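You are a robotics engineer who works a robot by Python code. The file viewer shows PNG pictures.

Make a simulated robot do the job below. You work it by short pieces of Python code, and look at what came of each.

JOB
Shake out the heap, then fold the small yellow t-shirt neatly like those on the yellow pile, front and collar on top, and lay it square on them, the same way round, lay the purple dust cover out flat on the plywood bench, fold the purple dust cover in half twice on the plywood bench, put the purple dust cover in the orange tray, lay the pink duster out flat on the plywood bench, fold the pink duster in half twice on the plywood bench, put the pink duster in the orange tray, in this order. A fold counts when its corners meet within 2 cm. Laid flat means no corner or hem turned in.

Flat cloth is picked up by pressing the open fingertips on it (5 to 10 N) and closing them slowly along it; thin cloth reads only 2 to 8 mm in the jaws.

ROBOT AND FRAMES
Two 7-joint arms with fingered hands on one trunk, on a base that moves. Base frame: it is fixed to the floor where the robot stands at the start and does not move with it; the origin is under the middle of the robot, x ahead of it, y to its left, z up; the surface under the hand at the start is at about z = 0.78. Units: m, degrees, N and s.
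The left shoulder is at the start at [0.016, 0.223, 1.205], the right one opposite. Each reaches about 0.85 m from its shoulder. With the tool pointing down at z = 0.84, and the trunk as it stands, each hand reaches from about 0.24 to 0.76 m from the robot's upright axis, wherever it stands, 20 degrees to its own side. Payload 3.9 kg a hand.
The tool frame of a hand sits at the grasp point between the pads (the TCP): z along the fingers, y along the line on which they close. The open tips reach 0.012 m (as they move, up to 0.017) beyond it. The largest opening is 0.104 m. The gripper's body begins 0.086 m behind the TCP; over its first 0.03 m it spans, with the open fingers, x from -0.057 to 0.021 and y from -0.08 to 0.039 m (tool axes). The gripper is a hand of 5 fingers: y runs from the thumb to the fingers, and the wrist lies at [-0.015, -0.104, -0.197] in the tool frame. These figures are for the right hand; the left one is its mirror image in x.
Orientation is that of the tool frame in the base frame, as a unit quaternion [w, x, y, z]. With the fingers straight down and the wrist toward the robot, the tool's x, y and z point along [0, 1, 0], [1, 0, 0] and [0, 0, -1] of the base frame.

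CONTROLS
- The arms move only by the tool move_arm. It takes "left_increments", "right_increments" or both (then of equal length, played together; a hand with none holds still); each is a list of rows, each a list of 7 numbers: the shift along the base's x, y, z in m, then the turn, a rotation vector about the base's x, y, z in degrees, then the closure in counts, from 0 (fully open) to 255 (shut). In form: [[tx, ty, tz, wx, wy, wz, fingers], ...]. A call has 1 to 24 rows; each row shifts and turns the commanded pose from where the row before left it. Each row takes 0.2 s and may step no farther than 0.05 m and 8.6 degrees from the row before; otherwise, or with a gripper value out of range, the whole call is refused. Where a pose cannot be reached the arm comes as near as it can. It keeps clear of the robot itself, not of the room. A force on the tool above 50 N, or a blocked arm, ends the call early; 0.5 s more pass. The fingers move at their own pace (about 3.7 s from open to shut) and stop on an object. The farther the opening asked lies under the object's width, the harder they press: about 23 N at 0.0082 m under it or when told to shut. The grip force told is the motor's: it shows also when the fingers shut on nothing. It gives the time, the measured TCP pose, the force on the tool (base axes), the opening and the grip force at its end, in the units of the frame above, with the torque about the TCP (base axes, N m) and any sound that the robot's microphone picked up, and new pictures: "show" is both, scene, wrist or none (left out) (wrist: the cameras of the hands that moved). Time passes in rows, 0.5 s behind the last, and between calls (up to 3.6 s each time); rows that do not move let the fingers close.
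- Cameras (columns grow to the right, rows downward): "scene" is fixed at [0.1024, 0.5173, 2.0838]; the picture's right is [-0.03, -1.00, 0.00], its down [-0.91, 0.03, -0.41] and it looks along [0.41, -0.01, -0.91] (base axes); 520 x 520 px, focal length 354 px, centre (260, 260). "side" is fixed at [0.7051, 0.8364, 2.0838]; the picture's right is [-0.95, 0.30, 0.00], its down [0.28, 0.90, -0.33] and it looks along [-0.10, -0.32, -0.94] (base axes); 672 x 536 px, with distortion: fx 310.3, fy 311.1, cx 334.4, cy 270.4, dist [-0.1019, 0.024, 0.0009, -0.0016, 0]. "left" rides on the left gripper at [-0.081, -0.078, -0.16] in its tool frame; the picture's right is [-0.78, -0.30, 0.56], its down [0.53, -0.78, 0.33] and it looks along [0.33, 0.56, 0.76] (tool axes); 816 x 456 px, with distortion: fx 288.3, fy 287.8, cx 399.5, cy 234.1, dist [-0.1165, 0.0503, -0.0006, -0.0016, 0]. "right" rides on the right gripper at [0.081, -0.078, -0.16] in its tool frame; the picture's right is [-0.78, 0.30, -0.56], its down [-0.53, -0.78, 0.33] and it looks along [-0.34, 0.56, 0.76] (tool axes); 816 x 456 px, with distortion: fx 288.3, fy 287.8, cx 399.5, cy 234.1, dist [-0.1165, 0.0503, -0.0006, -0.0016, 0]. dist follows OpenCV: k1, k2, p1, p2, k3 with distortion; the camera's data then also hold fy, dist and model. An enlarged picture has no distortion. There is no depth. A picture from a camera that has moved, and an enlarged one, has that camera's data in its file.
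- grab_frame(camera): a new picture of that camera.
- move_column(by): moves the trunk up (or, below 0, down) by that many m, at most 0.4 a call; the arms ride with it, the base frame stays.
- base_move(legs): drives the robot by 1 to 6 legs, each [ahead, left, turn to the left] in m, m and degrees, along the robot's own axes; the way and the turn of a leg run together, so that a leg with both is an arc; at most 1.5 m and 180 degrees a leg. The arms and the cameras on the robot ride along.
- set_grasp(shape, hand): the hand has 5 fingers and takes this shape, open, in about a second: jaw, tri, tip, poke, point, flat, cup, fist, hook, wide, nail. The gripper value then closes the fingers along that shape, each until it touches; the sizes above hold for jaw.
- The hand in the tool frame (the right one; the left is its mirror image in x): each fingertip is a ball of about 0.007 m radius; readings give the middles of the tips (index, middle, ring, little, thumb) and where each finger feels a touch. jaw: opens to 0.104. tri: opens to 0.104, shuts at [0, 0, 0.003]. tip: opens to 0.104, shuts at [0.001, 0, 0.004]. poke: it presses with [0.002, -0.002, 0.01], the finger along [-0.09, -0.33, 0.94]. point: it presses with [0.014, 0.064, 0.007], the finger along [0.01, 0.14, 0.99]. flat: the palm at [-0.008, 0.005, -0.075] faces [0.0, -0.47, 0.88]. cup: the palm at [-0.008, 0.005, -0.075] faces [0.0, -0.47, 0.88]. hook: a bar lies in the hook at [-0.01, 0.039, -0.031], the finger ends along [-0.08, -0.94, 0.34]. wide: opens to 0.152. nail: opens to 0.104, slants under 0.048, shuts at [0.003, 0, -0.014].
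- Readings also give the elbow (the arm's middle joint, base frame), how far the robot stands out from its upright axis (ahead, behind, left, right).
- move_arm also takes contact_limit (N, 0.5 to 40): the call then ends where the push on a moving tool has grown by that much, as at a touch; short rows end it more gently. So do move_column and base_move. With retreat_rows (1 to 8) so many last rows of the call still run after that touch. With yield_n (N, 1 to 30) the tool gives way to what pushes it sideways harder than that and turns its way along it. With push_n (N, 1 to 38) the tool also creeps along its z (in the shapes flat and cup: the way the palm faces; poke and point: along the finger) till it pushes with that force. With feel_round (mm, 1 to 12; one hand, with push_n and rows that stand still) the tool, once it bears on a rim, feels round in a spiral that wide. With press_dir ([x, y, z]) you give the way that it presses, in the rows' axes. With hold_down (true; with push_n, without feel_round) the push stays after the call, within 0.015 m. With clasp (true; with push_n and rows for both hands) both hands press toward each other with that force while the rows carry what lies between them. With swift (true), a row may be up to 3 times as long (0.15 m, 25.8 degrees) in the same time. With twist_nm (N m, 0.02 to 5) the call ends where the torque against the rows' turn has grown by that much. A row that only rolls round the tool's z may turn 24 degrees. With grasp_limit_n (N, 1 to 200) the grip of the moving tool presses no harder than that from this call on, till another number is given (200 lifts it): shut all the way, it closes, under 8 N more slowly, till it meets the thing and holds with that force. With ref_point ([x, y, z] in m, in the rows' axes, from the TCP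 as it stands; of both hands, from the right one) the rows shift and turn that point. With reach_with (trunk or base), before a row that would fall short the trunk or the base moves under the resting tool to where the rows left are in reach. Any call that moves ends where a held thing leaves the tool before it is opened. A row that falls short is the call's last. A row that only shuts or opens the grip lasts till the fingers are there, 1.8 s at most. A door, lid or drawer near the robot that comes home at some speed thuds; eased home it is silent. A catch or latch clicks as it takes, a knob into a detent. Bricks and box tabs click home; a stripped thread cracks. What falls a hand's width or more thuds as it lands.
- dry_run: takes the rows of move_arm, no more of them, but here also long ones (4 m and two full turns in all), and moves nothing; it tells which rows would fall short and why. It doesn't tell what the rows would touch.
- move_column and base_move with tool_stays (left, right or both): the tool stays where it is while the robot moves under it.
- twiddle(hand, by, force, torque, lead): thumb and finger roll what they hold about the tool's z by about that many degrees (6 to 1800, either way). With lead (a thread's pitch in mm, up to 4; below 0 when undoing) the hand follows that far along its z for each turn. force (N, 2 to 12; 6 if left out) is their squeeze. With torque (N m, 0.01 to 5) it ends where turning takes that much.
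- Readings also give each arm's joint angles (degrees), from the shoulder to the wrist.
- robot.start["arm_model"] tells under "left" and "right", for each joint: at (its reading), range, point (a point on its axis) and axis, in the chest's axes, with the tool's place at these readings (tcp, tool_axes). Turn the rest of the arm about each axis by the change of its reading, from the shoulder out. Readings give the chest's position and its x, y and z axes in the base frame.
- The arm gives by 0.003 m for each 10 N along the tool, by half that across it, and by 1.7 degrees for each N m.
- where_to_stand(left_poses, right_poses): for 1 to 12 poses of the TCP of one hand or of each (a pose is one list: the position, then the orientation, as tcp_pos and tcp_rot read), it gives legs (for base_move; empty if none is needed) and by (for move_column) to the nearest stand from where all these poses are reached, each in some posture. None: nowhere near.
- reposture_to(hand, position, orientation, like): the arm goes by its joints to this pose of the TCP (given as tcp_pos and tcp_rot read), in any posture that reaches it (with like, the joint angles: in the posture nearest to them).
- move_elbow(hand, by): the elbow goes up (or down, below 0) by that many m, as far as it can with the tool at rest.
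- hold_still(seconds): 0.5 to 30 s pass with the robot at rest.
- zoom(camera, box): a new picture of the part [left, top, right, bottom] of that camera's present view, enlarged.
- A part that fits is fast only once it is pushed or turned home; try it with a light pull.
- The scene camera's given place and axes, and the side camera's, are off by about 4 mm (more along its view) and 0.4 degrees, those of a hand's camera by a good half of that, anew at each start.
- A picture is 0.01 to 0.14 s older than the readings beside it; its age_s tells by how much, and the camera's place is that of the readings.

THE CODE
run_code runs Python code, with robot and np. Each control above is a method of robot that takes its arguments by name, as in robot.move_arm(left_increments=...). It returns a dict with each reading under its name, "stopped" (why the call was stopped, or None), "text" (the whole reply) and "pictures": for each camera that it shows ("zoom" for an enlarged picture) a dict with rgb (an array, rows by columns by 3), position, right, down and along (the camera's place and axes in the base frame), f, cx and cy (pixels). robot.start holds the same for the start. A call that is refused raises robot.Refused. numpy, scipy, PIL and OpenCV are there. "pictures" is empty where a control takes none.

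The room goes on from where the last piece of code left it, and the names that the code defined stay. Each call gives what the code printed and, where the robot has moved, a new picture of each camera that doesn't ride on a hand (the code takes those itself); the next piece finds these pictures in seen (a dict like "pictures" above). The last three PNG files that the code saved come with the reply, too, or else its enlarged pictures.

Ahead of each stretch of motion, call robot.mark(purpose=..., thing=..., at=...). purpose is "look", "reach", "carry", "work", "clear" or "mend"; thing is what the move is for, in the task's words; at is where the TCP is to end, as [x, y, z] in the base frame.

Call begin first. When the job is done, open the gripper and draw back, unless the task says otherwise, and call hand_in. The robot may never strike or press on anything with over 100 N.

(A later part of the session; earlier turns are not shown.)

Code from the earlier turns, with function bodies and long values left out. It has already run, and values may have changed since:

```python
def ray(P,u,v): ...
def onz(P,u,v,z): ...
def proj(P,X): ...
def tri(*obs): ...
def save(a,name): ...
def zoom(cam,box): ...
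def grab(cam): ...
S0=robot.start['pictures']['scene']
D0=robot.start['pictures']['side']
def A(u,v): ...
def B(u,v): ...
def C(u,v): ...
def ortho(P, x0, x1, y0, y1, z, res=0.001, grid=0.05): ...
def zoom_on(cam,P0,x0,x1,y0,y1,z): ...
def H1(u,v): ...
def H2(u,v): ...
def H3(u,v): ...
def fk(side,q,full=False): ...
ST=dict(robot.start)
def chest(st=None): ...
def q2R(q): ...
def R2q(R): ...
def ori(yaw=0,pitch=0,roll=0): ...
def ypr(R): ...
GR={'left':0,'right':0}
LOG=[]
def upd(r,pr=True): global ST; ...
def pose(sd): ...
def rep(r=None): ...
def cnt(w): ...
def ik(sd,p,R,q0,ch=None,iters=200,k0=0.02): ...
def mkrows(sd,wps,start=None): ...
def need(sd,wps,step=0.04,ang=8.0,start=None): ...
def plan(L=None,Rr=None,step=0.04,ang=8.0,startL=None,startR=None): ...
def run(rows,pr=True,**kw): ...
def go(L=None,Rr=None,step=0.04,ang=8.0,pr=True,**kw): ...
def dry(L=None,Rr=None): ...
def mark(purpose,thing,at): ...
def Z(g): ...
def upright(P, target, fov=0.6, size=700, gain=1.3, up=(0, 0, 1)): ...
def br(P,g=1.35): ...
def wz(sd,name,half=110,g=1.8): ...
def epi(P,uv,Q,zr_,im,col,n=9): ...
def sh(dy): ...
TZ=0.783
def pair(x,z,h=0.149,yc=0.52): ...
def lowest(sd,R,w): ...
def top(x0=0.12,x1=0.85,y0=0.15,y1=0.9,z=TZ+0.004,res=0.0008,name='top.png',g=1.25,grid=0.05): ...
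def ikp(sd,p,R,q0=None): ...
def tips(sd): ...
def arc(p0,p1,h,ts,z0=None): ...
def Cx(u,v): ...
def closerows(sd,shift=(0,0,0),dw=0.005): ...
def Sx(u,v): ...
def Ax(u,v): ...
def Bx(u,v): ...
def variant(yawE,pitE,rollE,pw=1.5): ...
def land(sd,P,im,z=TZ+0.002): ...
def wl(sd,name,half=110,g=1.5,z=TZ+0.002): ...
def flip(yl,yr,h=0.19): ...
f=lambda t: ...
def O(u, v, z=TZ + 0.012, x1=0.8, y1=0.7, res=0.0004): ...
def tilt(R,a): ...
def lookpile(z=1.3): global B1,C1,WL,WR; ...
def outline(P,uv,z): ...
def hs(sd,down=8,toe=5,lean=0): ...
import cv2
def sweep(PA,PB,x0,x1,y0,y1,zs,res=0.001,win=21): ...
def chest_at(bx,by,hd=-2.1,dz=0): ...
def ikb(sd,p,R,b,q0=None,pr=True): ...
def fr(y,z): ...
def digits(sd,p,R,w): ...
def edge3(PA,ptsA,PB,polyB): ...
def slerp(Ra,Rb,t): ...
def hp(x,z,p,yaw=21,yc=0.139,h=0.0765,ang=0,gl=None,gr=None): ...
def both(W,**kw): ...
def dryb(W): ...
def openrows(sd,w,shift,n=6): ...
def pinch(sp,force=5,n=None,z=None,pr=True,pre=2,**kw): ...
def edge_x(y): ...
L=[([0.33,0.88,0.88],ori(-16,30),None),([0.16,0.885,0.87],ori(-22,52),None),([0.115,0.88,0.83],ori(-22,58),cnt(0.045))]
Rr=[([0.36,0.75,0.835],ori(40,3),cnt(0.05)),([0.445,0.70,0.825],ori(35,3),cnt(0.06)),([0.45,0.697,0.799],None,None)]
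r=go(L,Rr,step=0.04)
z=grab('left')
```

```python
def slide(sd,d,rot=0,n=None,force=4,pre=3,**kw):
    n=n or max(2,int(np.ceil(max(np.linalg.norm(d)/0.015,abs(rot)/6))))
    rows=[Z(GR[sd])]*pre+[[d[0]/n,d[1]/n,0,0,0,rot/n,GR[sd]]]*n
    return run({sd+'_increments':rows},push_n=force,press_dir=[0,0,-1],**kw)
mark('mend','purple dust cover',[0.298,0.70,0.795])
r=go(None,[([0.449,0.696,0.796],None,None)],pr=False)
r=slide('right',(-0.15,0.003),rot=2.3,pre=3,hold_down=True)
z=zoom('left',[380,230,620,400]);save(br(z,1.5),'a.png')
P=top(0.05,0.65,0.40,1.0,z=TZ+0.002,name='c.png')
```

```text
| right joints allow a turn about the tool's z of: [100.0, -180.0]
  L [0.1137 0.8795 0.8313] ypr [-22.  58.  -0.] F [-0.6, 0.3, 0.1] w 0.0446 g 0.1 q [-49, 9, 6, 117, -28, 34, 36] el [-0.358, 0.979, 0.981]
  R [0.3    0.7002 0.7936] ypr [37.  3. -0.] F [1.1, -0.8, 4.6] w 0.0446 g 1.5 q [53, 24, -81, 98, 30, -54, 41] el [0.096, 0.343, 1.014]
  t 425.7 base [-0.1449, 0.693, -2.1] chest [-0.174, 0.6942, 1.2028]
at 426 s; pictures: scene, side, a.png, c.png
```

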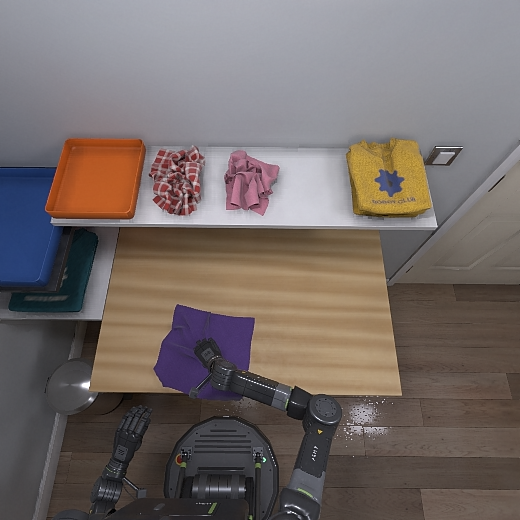

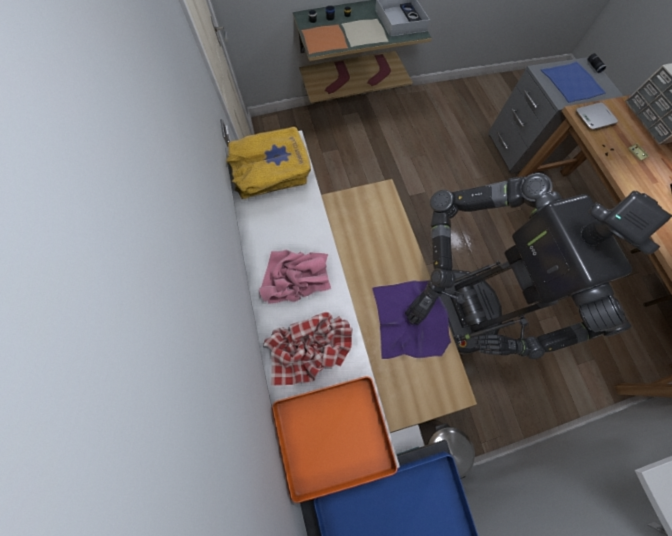

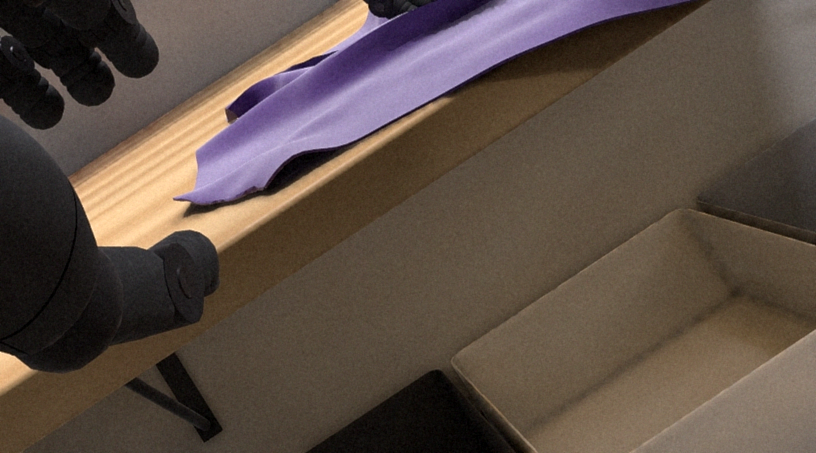

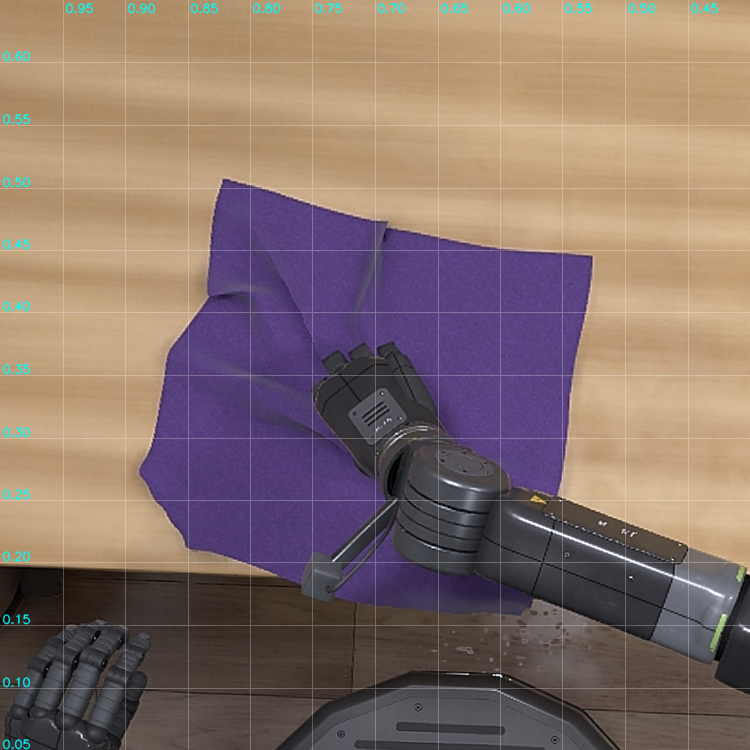

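```python
mark('mend','purple dust cover',[0.17,0.60,0.785])
ER=ori(22,60)
Rr=[([0.30,0.70,0.815],None,None),([0.24,0.63,0.86],ori(30,28),cnt(0.04)),([0.135,0.585,0.85],ori(24,52),cnt(0.036)),([0.112,0.58,0.805],ER,None)]
dry(None,Rr+[([0.17,0.60,0.782],None,None)])
r=go(None,Rr,step=0.035)
ZR=wz('right','a.png',half=130,g=1.5)
BP=zoom_on('scene',S0,0.10,0.26,0.52,0.68,0.78);save(br(BP,1.4),'b.png')
CP=zoom_on('side',D0,0.10,0.26,0.52,0.68,0.78);save(br(CP,1.4),'c.png')
```

```text
every row is in reach
  | right joints allow a turn about the tool's z of: [50.0, -160.0]
  L [0.1139 0.8789 0.8313] ypr [-22.  58.  -0.] F [-0.8, 0.1, 0.0] w 0.0446 g 0.1 q [-49, 10, 6, 117, -28, 34, 36] el [-0.357, 0.979, 0.98]
  R [0.1115 0.5791 0.8027] ypr [22. 60.  0.] F [0.7, 0.2, -0.4] w 0.0365 g 0.1 q [-10, 47, -65, 110, -113, -56, 130] el [-0.189, 0.244, 0.969]
  t 429.2 base [-0.1449, 0.693, -2.1] chest [-0.1758, 0.6934, 1.2031]
at 429 s; pictures: scene, side, a.png, b.png, c.png
```

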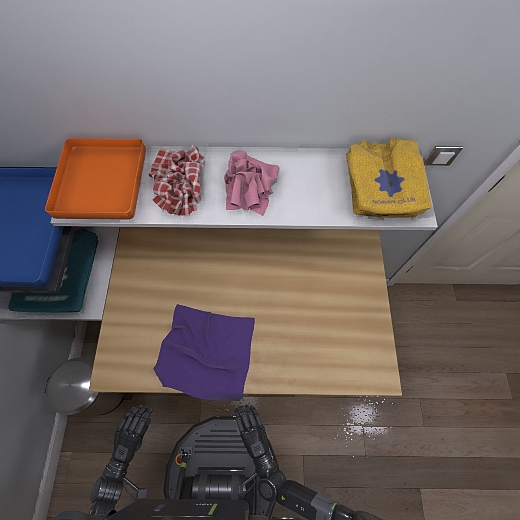

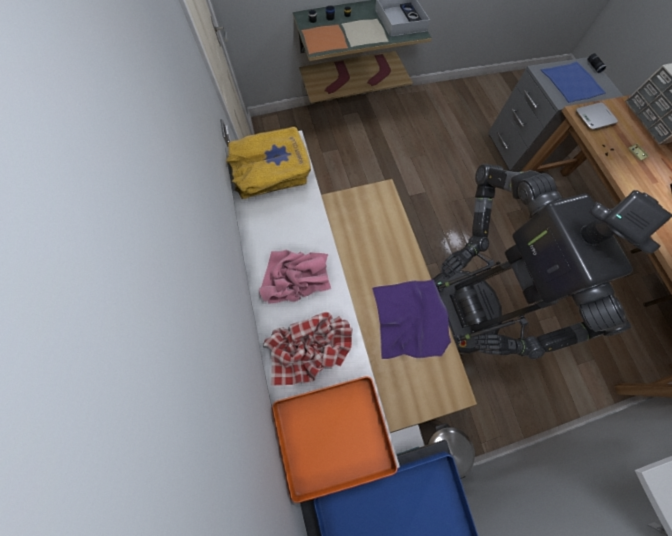

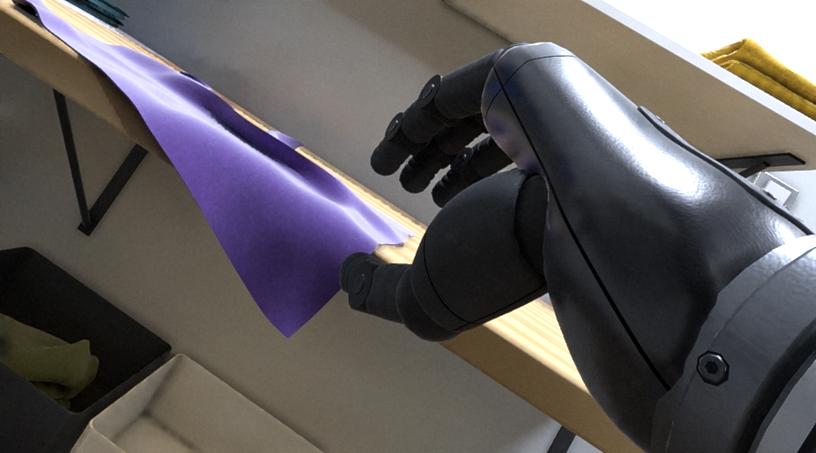

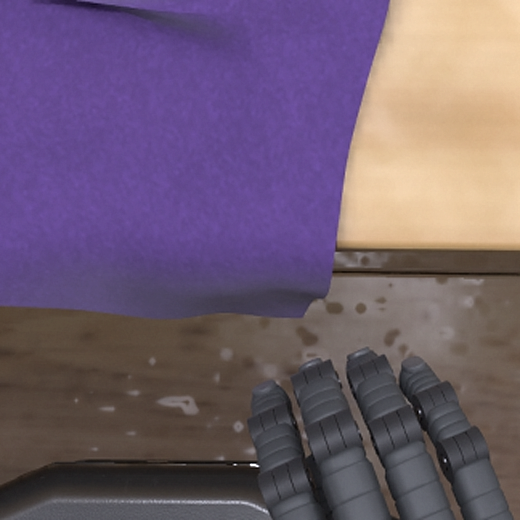

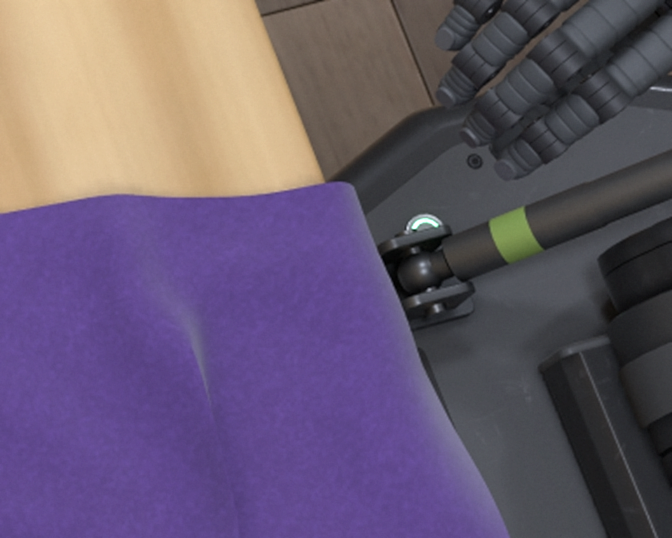

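```python
print(tri((ZR,289,338),(BP,304,317)))
hem=edge3(BP,[(260,316),(200,316),(140,316),(60,310),(5,305)],ZR,[(289,338),(255,290),(215,228),(175,165),(140,115),(100,70)])
print(tips('right'))
print('edge',onz(BP,420,250,TZ),edge_x(0.56))
print('right hem at edge',tri((BP,333,270),(CP,340,182)))
print('side', [onz(ZR,340,289,z) for z in (0.75,0.76,0.77)])
```

```text
(array([0.1596, 0.5857, 0.7236]), [0.0009, 0.0009])
(260, 316) [0.16  0.602 0.73 ] [0.0002, 0.0002] [267. 307.]
(200, 316) [0.161 0.624 0.739] [0.0001, 0.0001] [241. 268.]
(140, 316) [0.161 0.645 0.748] [0.0001, 0.0001] [216. 230.]
(60, 310) [0.163 0.673 0.759] [0.0001, 0.0001] [185. 181.]
(5, 305) [0.165 0.692 0.766] [0.0001, 0.0001] [165. 151.]
[[0.1231 0.5905 0.8222]
 [0.1303 0.5745 0.8227]
 [0.133  0.5582 0.8238]
 [0.1301 0.5403 0.8321]
 [0.1018 0.5757 0.779 ]]
edge [0.178 0.542 0.783] 0.18329906542056074
right hem at edge (array([0.1707, 0.5741, 0.7975]), [0.0018, 0.0018])
side [array([0.1865, 0.575 , 0.75  ]), array([0.1453, 0.577 , 0.76  ]), array([0.1042, 0.5789, 0.77  ])]
at 429 s; pictures: none, as the robot has not moved
```

```python
mark('mend','purple dust cover',[0.276,0.615,0.795])
L=[([0.19,0.78,0.875],ori(-40,26),cnt(0.035)),([0.24,0.63,0.835],ori(-50,4),cnt(0.03)),([0.24,0.617,0.797],None,None)]
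dry(L,None)
r=go(L,None,step=0.035,pr=False);print(r['stopped'])
r=slide('left',(0.037,-0.002),n=4,pre=3,hold_down=True)
ZR=wz('right','a.png',half=130,g=1.5)
BP=zoom_on('scene',S0,0.10,0.26,0.52,0.68,0.78);save(br(BP,1.4),'b.png')
CP=zoom_on('side',D0,0.10,0.26,0.52,0.68,0.78);save(br(CP,1.4),'c.png')
```

```text
every row is in reach
None
  | left_touch: [-, -, -, -, [-0.0053, -0.0208, 0.0125]]
  | left joints allow a turn about the tool's z of: [150.0, -70.0]
  L [0.2759 0.6153 0.7945] ypr [-50.   4.   0.] F [-1.9, 0.0, 5.3] w 0.0235 g 0.3 q [36, 16, -60, 97, 28, -61, 15] el [0.068, 0.98, 0.945]
  R [0.1115 0.5788 0.8026] ypr [22. 60.  0.] F [0.6, -0.1, -0.4] w 0.0365 g 0.1 q [-11, 47, -65, 110, -114, -56, 130] el [-0.189, 0.243, 0.969]
  t 434.6 base [-0.1449, 0.693, -2.1] chest [-0.1739, 0.6927, 1.2025]
at 435 s; pictures: scene, side, a.png, b.png, c.png
```

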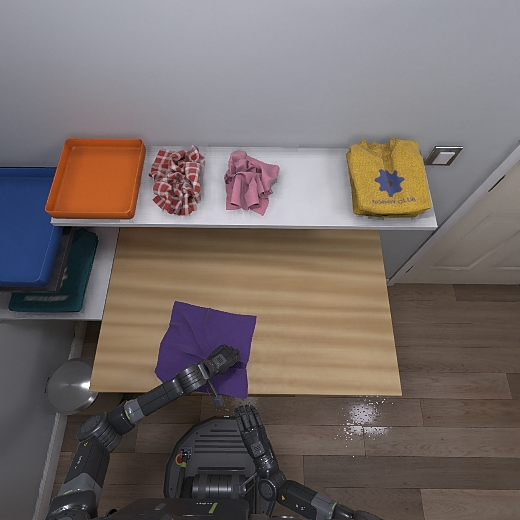

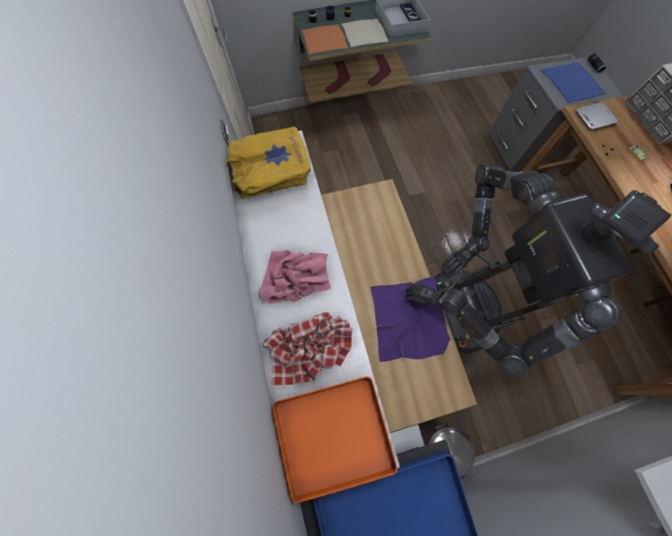

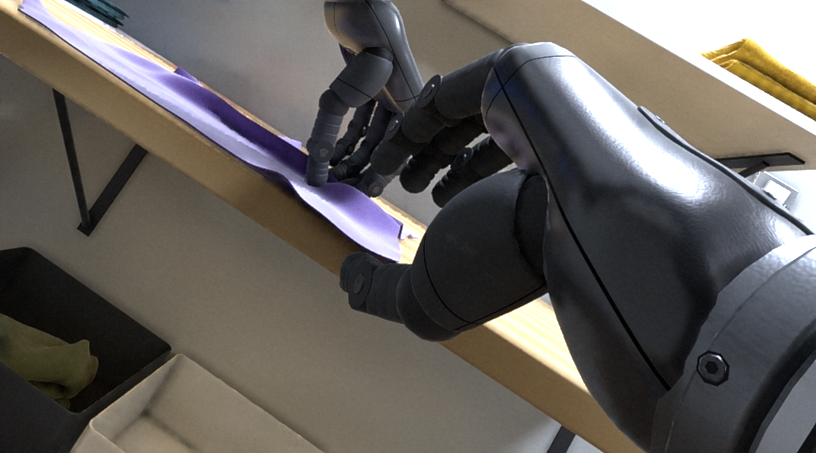

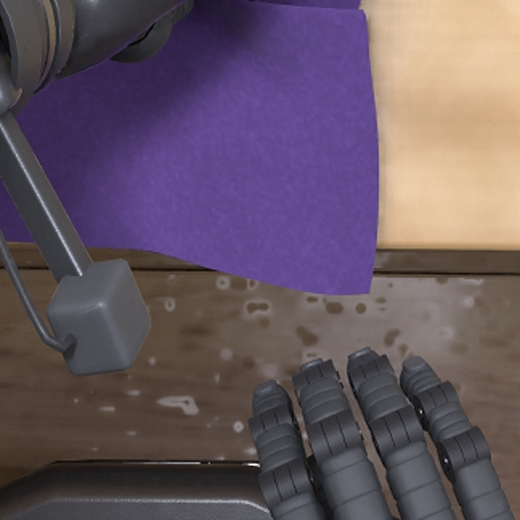

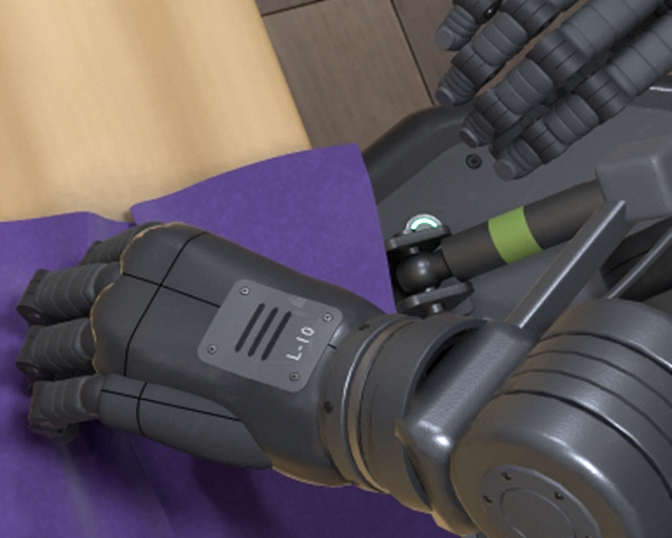

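```python
t=tri((BP,370,294),(CP,358,144));print(t,tri((BP,370,294),(ZR,398,262)))
print('edge side',onz(CP,290,105,TZ),onz(CP,255,20,TZ),'scene',onz(BP,420,250,TZ))
g=np.array([0.170,0.576,0.784]);digits('right',g,ER,0.036)
mark('reach','purple dust cover',g)
Rr=[([0.14,0.572,0.783],None,None),(g,None,None)]
dry(None,Rr)
r=go(None,Rr,step=0.015)
print(tips('right'))
ZR=wz('right','a.png',half=90,g=1.6)
```

```text
(array([0.1615, 0.5622, 0.8038]), [0.0032, 0.0032]) (array([0.1638, 0.559 , 0.7825]), [0.0012, 0.0012])
edge side [0.1698 0.5382 0.783 ] [0.1689 0.5019 0.783 ] scene [0.178 0.542 0.783]
   idx [0.183 0.588 0.804]   mid [0.189 0.572 0.804]   ring [0.192 0.555 0.806]   lit [0.186 0.536 0.813]   th [0.161 0.572 0.761]   ringPIP [0.169 0.542 0.841]   litPIP [0.166 0.525 0.844]   thIP [0.131 0.56  0.756]   thB [0.102 0.548 0.756]   wrist [-0.031  0.479  0.792]   cam [-0.025  0.585  0.796]
every row is in reach
  | left_touch: [-, -, -, -, [-0.0046, -0.0209, 0.0124]]
  | right joints allow a turn about the tool's z of: [190.0, -260.0]
  L [0.2766 0.6152 0.7944] ypr [-50.   4.   0.] F [-1.1, 0.2, 3.2] w 0.0242 g 0.7 q [36, 16, -60, 97, 28, -61, 15] el [0.069, 0.979, 0.945]
  R [0.1708 0.5764 0.7844] ypr [22. 60.  0.] F [0.6, -0.2, -0.4] w 0.0365 g 0.0 q [-3, 44, -64, 103, -111, -51, 135] el [-0.159, 0.257, 0.953]
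  t 436.2 base [-0.1448, 0.693, -2.1] chest [-0.1735, 0.6928, 1.2025]
[[0.1824 0.5878 0.8039]
 [0.1897 0.5718 0.8044]
 [0.1924 0.5555 0.8055]
 [0.1894 0.5376 0.8137]
 [0.1611 0.573  0.7607]]
at 436 s; pictures: scene, side, a.png
```

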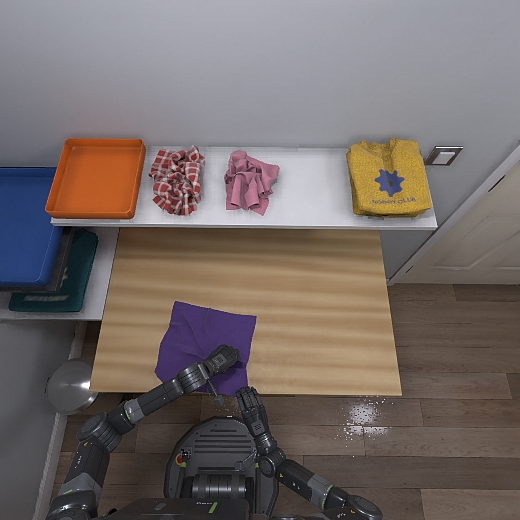

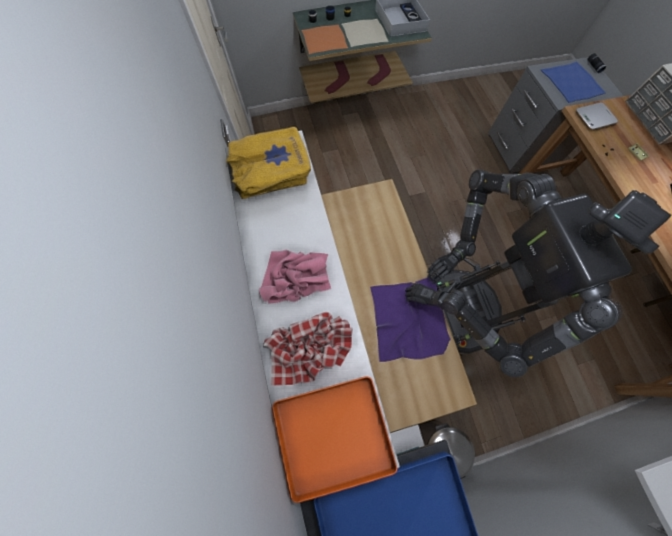

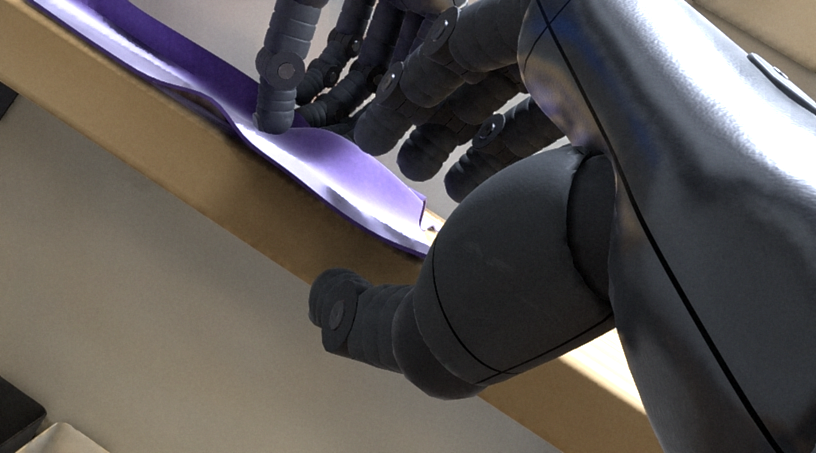

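```python
BP=zoom_on('scene',S0,0.13,0.23,0.52,0.62,0.79);CP=zoom_on('side',D0,0.13,0.23,0.52,0.62,0.79)
def dots(P,pts,name,g=1.5,rad=0.007):
    im=br(P,g).astype(np.uint8).copy()
    for p in pts:
        u,v=proj(P,np.array(p));d=(np.array(p)-P['position'])@P['along']
        cv2.circle(im,(int(round(u)),int(round(v))),int(P['f']*rad/d),(0,255,0),1,cv2.LINE_AA)
    save(im,name)
dots(BP,tips('right')[:4],'a.png');dots(CP,tips('right')[:4],'b.png');dots(ZR,tips('right'),'c.png')
```

```text
at 436 s; pictures: a.png, b.png, c.png
```

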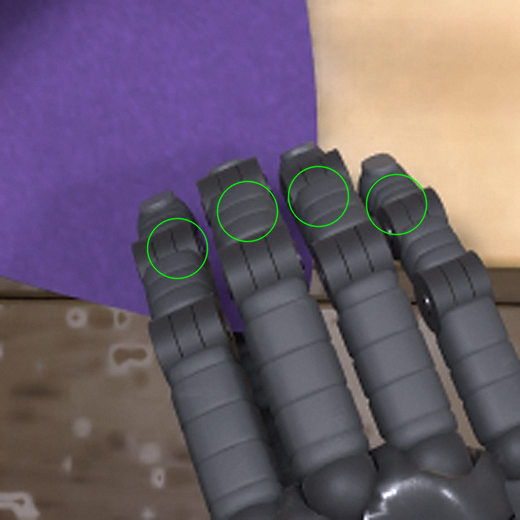

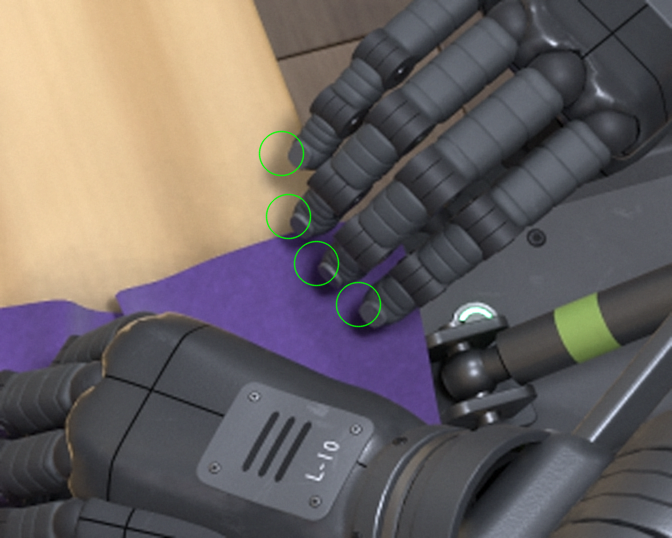

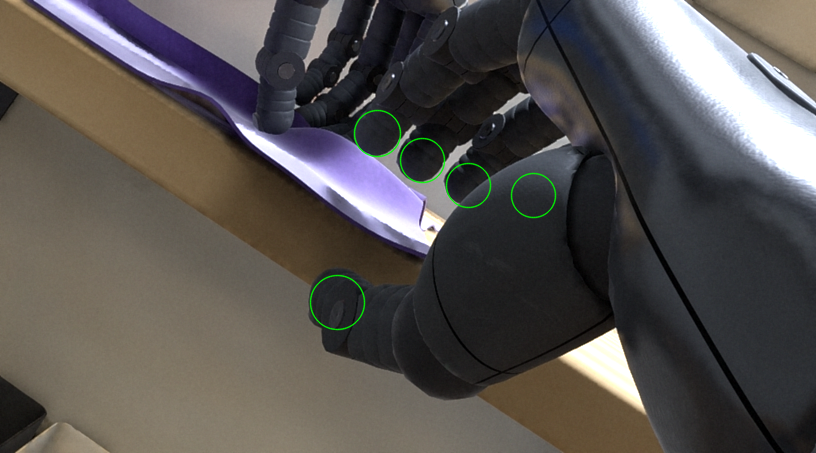

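```python
r=run({'right_increments':closerows('right',(-0.004,-0.002,0.007),dw=0.006)})
print(tips('right'))
ZR=wz('right','a.png',half=90,g=1.6)
CP=zoom_on('side',D0,0.13,0.23,0.52,0.62,0.79);save(br(CP,1.5),'b.png')
```

```text
| left_touch: [-, -, -, -, [-0.0051, -0.0205, 0.0115]]
  | right joints allow a turn about the tool's z of: [190.0, -250.0]
  L [0.2768 0.615  0.7944] ypr [-50.   4.   0.] F [-1.4, 0.4, 3.4] w 0.0242 g 0.3 q [36, 16, -60, 97, 28, -61, 15] el [0.069, 0.979, 0.945]
  R [0.1666 0.5738 0.791 ] ypr [22. 60.  0.] F [0.9, 0.0, -0.5] w 0.0 g 0.1 q [-4, 45, -63, 105, -111, -52, 134] el [-0.162, 0.252, 0.957]
  t 438.1 base [-0.1448, 0.693, -2.1] chest [-0.1734, 0.6927, 1.2025]
[[0.171  0.5821 0.7931]
 [0.1755 0.5653 0.7918]
 [0.1779 0.5481 0.7907]
 [0.1744 0.5302 0.7994]
 [0.1643 0.5729 0.7818]]
at 438 s; pictures: scene, side, a.png, b.png
```

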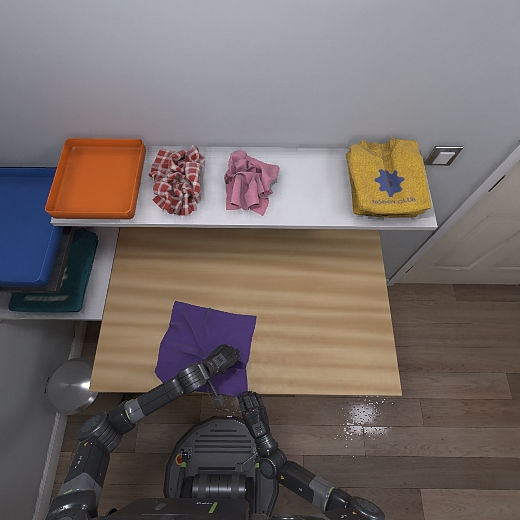

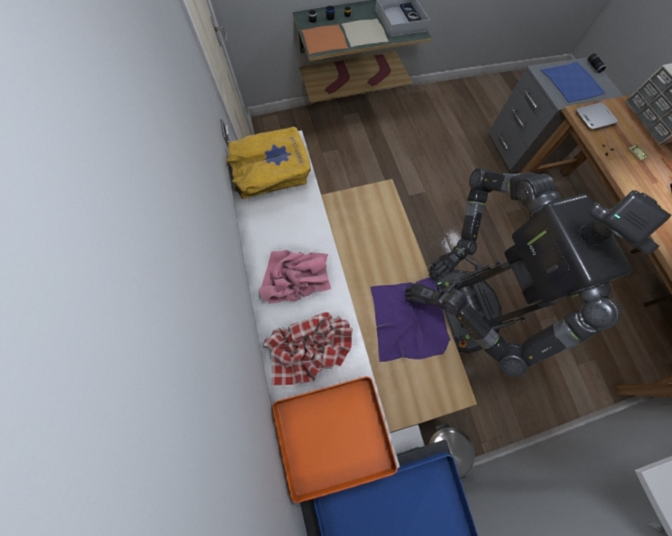

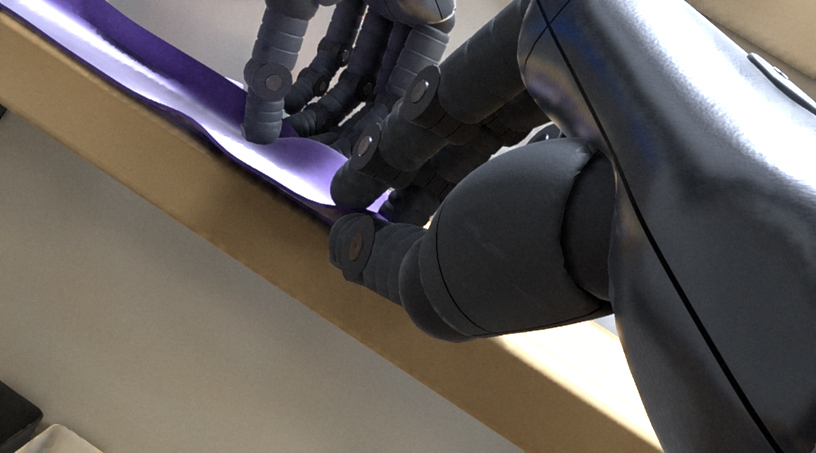

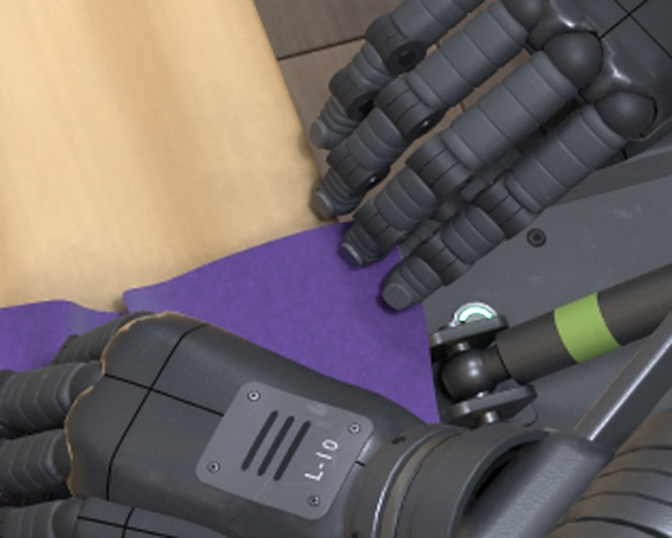

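```python
r=run({'right_increments':[Z(255)]*3})
print(tips('right'))
print([l for l in r['text'].split('\n') if 'right' in l and ('touch' in l or 'grip' in l or 'width' in l)])
ZR=wz('right','a.png',half=60,g=1.9)
```

```text
| left_touch: [-, -, -, -, [-0.0056, -0.0217, 0.0114]]
  | right joints allow a turn about the tool's z of: [190.0, -250.0]
  L [0.2768 0.615  0.7944] ypr [-50.   4.   0.] F [-1.3, 0.4, 3.4] w 0.0242 g 0.7 q [36, 16, -60, 97, 28, -61, 15] el [0.069, 0.979, 0.945]
  R [0.166  0.5743 0.7916] ypr [22. 60.  0.] F [0.9, 0.2, -1.0] w 0.0 g 23.0 q [-4, 45, -63, 105, -111, -52, 134] el [-0.162, 0.252, 0.958]
  t 439.0 base [-0.1448, 0.693, -2.1] chest [-0.1734, 0.6927, 1.2025]
[[0.1678 0.5822 0.7916]
 [0.1744 0.5639 0.7892]
 [0.1773 0.5486 0.7913]
 [0.1735 0.5305 0.7986]
 [0.1674 0.5728 0.7881]]
['right_width: 0.0', 'right_gripper_force: 23.0']
at 439 s; pictures: scene, side, a.png
```

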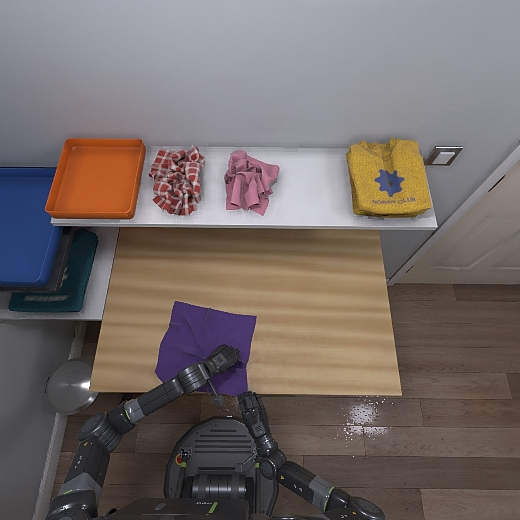

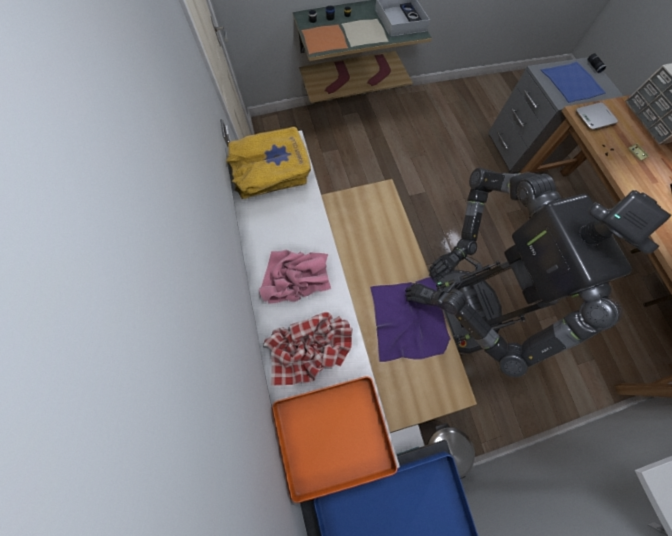

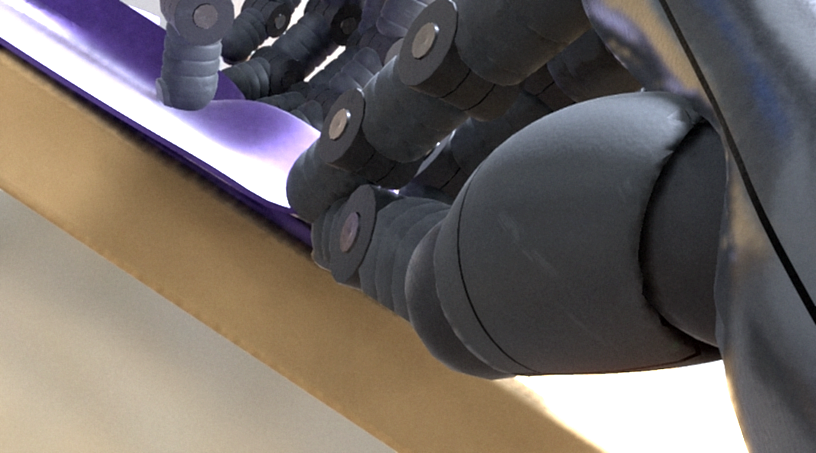

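```python
mark('mend','purple dust cover',[0.18,0.575,0.83])
L=[([0.277,0.617,0.82],None,None),([0.27,0.70,0.87],ori(-48,14),cnt(0.035))]
Rr=[([0.166,0.574,0.805],None,None),([0.175,0.575,0.83],ori(22,54),None)]
r=go(L,Rr,step=0.025)
ZR=wz('right','a.png',half=90,g=1.6)
CP=zoom_on('side',D0,0.13,0.25,0.52,0.64,0.81);save(br(CP,1.5),'b.png')
```

```text
| left joints allow a turn about the tool's z of: [210.0, -90.0]
  | right joints allow a turn about the tool's z of: [100.0, -260.0]
  L [0.2704 0.7005 0.8683] ypr [-48.  14.  -0.] F [-0.3, -0.1, -0.2] w 0.0362 g 0.1 q [31, 33, -51, 117, 33, -57, 16] el [0.033, 1.076, 0.963]
  R [0.1757 0.5752 0.8299] ypr [22. 54. -0.] F [0.5, -0.2, -0.5] w 0.0 g 23.7 q [-6, 48, -58, 118, -95, -43, 119] el [-0.167, 0.236, 0.973]
  t 441.0 base [-0.1448, 0.693, -2.1] chest [-0.1731, 0.6932, 1.2025]
at 441 s; pictures: scene, side, a.png, b.png
```

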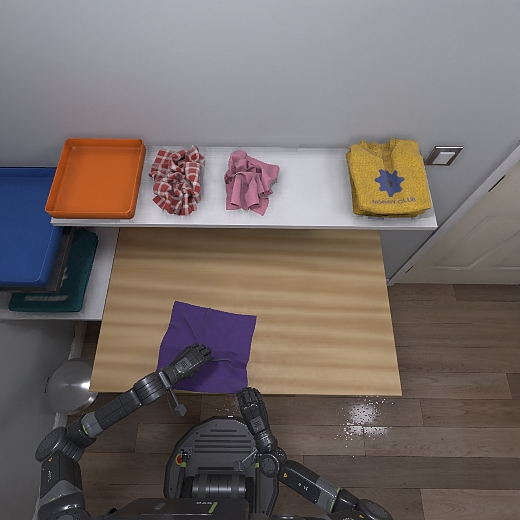

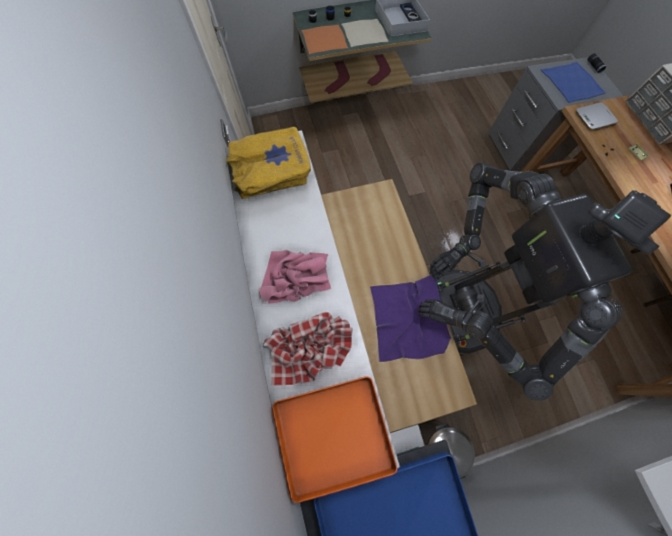

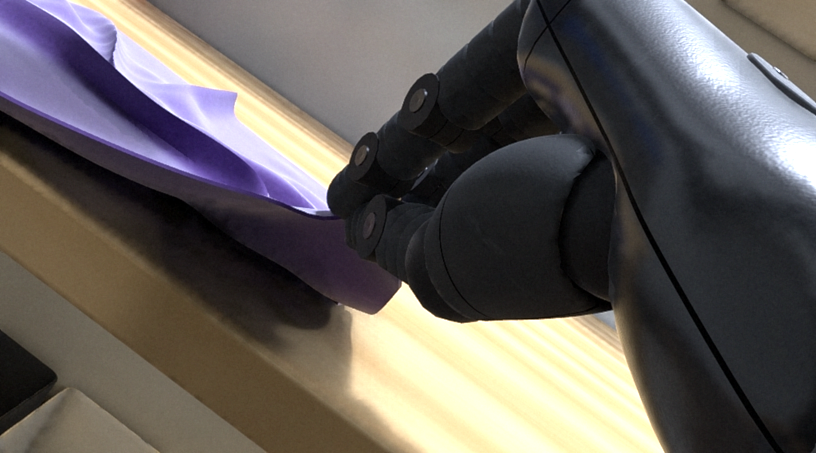

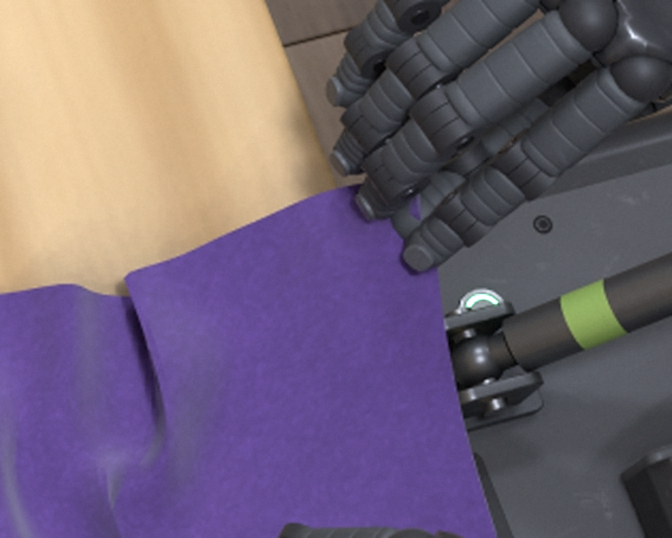

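```python
LW=hs('left',15,25)
L=[([0.25,0.80,0.91],slerp(pose('left')[1],LW,0.4),None),([0.25,0.86,0.94],slerp(pose('left')[1],LW,0.8),cnt(0.04)),([0.26,0.87,0.95],LW,None),([0.27,0.87,0.95],None,None)]
Rr=[([0.24,0.585,0.885],ori(22,42),None),([0.33,0.595,0.975],ori(24,34),None),([0.385,0.60,1.10],ori(25,32),None),([0.41,0.60,1.19],ori(25,34),None)]
dry(L,Rr)
mark('mend','purple dust cover',[0.41,0.60,1.19])
r=go(L,Rr,step=0.025)
WL=grab('left');WR=grab('right')
save(np.vstack([br(WL,1.4),br(WR,1.4)]),'c.png')
CP=zoom('side',[330,240,460,380]);save(br(CP,1.5),'b.png')
BP=zoom('scene',[150,270,280,400]);save(br(BP,1.5),'a.png')
```

```text
every row is in reach
  | left joints allow a turn about the tool's z of: [180.0, -180.0]
  | right joints allow a turn about the tool's z of: [140.0, -190.0]
  L [0.2695 0.8698 0.9502] ypr [  4. -13. -83.] F [-0.4, 0.3, -0.8] w 0.0408 g 0.1 q [-5, 58, -15, 113, 119, -23, 26] el [-0.114, 1.191, 1.025]
  R [0.4102 0.602  1.1888] ypr [25. 34.  0.] F [0.7, -0.1, -0.7] w 0.0 g 22.8 q [78, 39, -56, 111, 45, -62, 42] el [0.113, 0.267, 1.155]
  t 446.4 base [-0.1448, 0.693, -2.1] chest [-0.1719, 0.6946, 1.2032]
at 447 s; pictures: scene, side, c.png, b.png, a.png
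```

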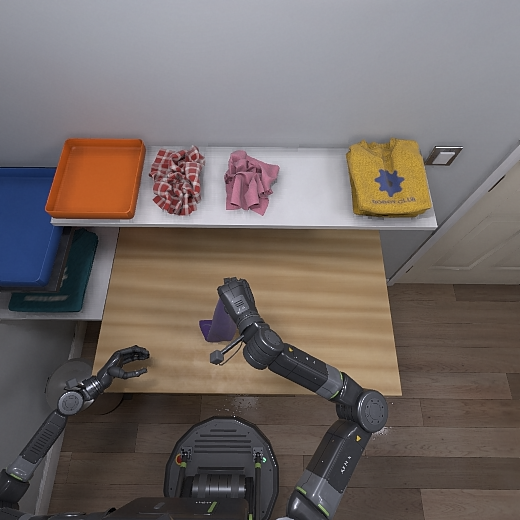

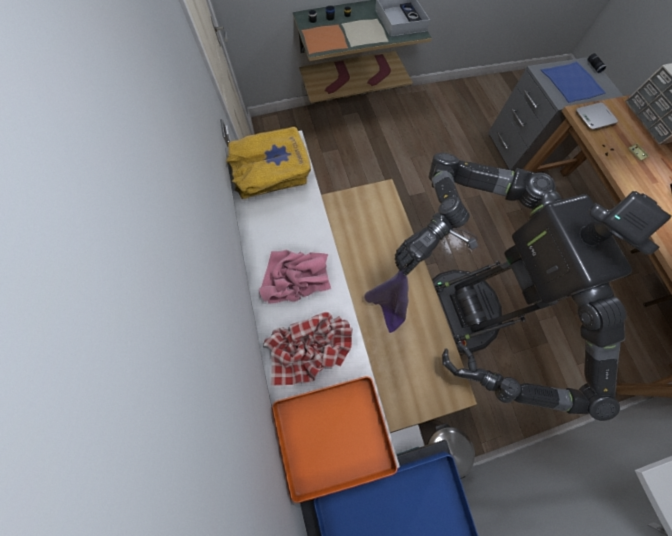

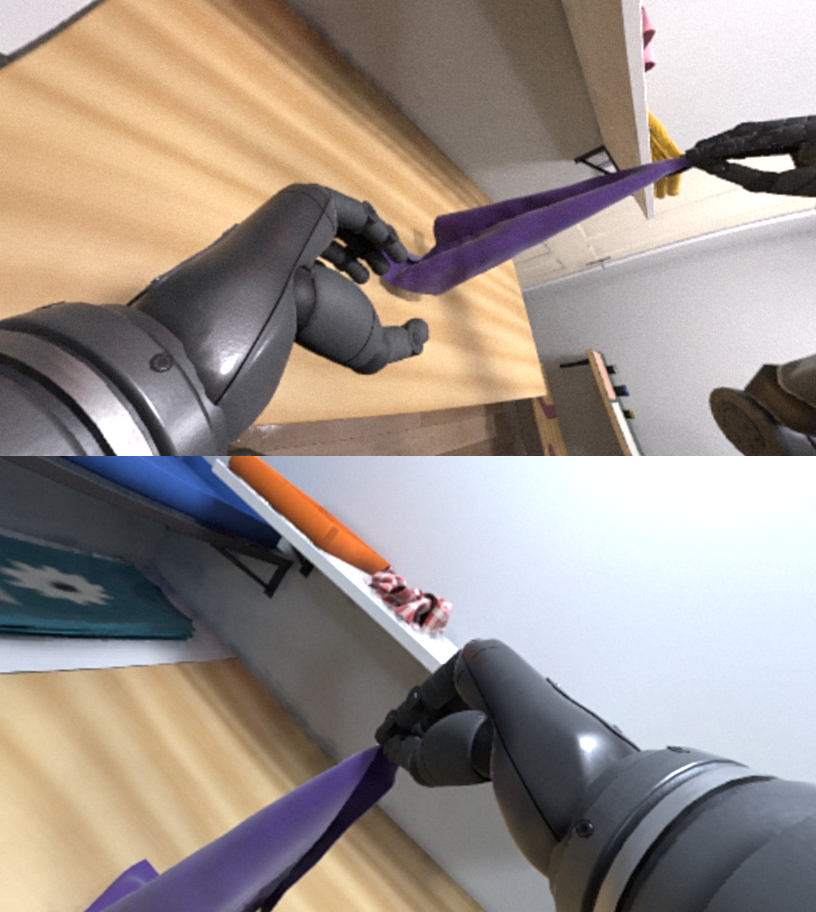

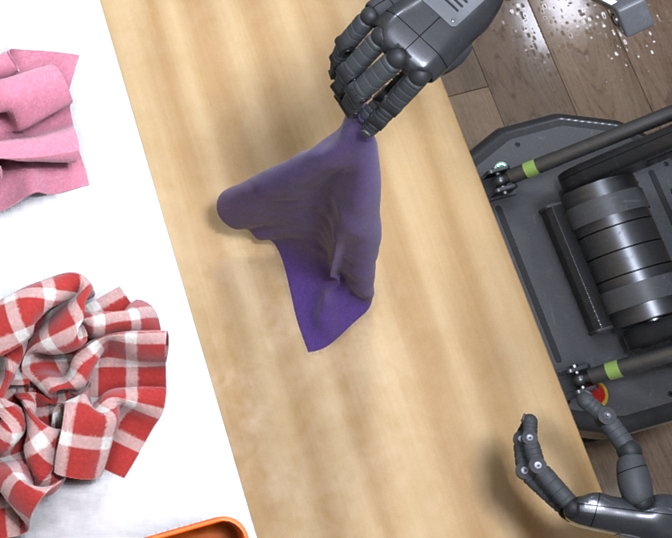

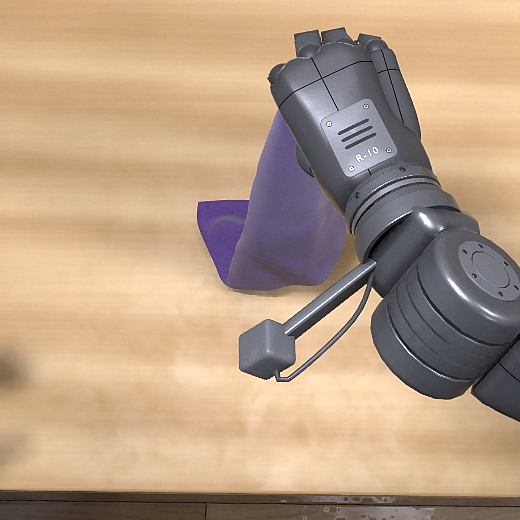

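```python
z=zoom('left',[370,140,620,320]);save(br(z,1.9),'a.png')
z=zoom('right',[80,280,400,456]);save(br(z,1.9),'b.png')
CP=zoom('side',[360,265,420,335]);save(br(CP,1.9),'c.png')
```

```text
at 450 s; pictures: a.png, b.png, c.png
```

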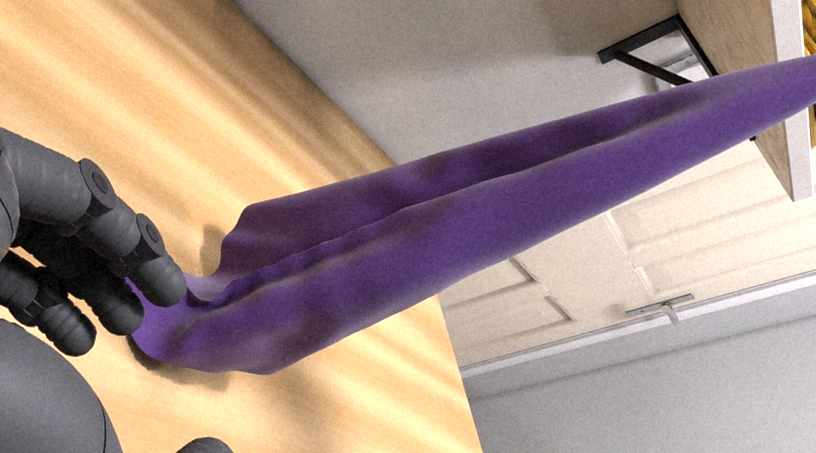

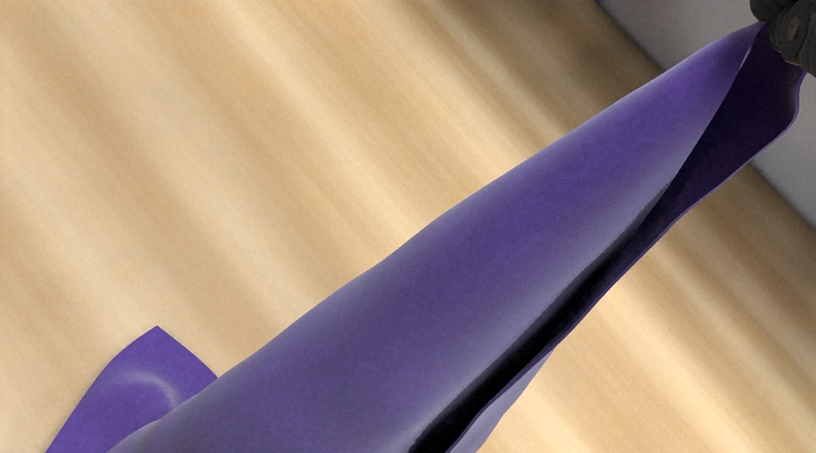

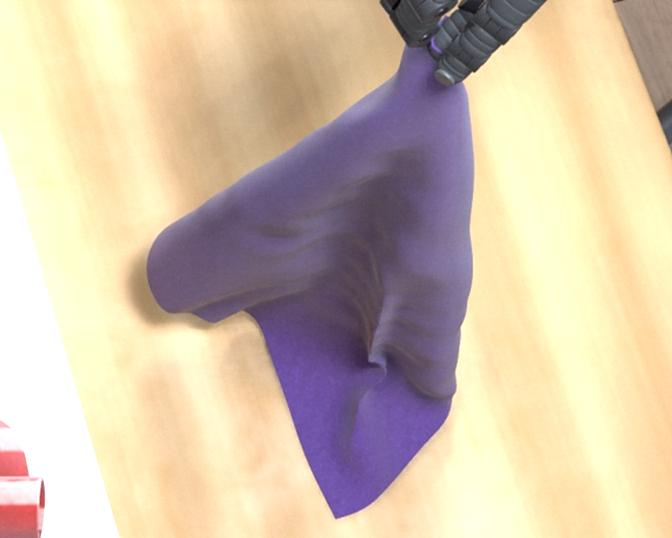

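```python
Rr=[([0.425,0.60,1.29],ori(-12,38),None)]
dry(None,Rr)
mark('mend','purple dust cover',[0.425,0.60,1.29])
r=go(None,Rr,step=0.015,ang=5)
r=upd(robot.hold_still(seconds=1.0),False)
ZL=zoom('left',[370,100,720,350]);save(br(ZL,1.9),'a.png')
WR=grab('right');save(br(WR,1.7),'b.png')
BP=zoom('scene',[175,255,285,365]);save(br(BP,1.7),'c.png')
```

```text
every row is in reach
  | right joints allow a turn about the tool's z of: [120.0, -170.0]
  L [0.2696 0.8702 0.9498] ypr [  4. -13. -83.] F [-0.3, 0.2, -0.6] w 0.0408 g 0.0 q [-5, 58, -15, 113, 119, -23, 26] el [-0.114, 1.191, 1.025]
  R [0.4243 0.5987 1.2902] ypr [-12.  38.  -0.] F [0.6, -0.2, -0.7] w 0.0 g 23.1 q [96, 20, -62, 101, 22, -101, 64] el [0.168, 0.364, 1.236]
  t 453.1 base [-0.1448, 0.693, -2.1] chest [-0.1717, 0.6953, 1.2029]
at 454 s; pictures: scene, side, a.png, b.png, c.png
```

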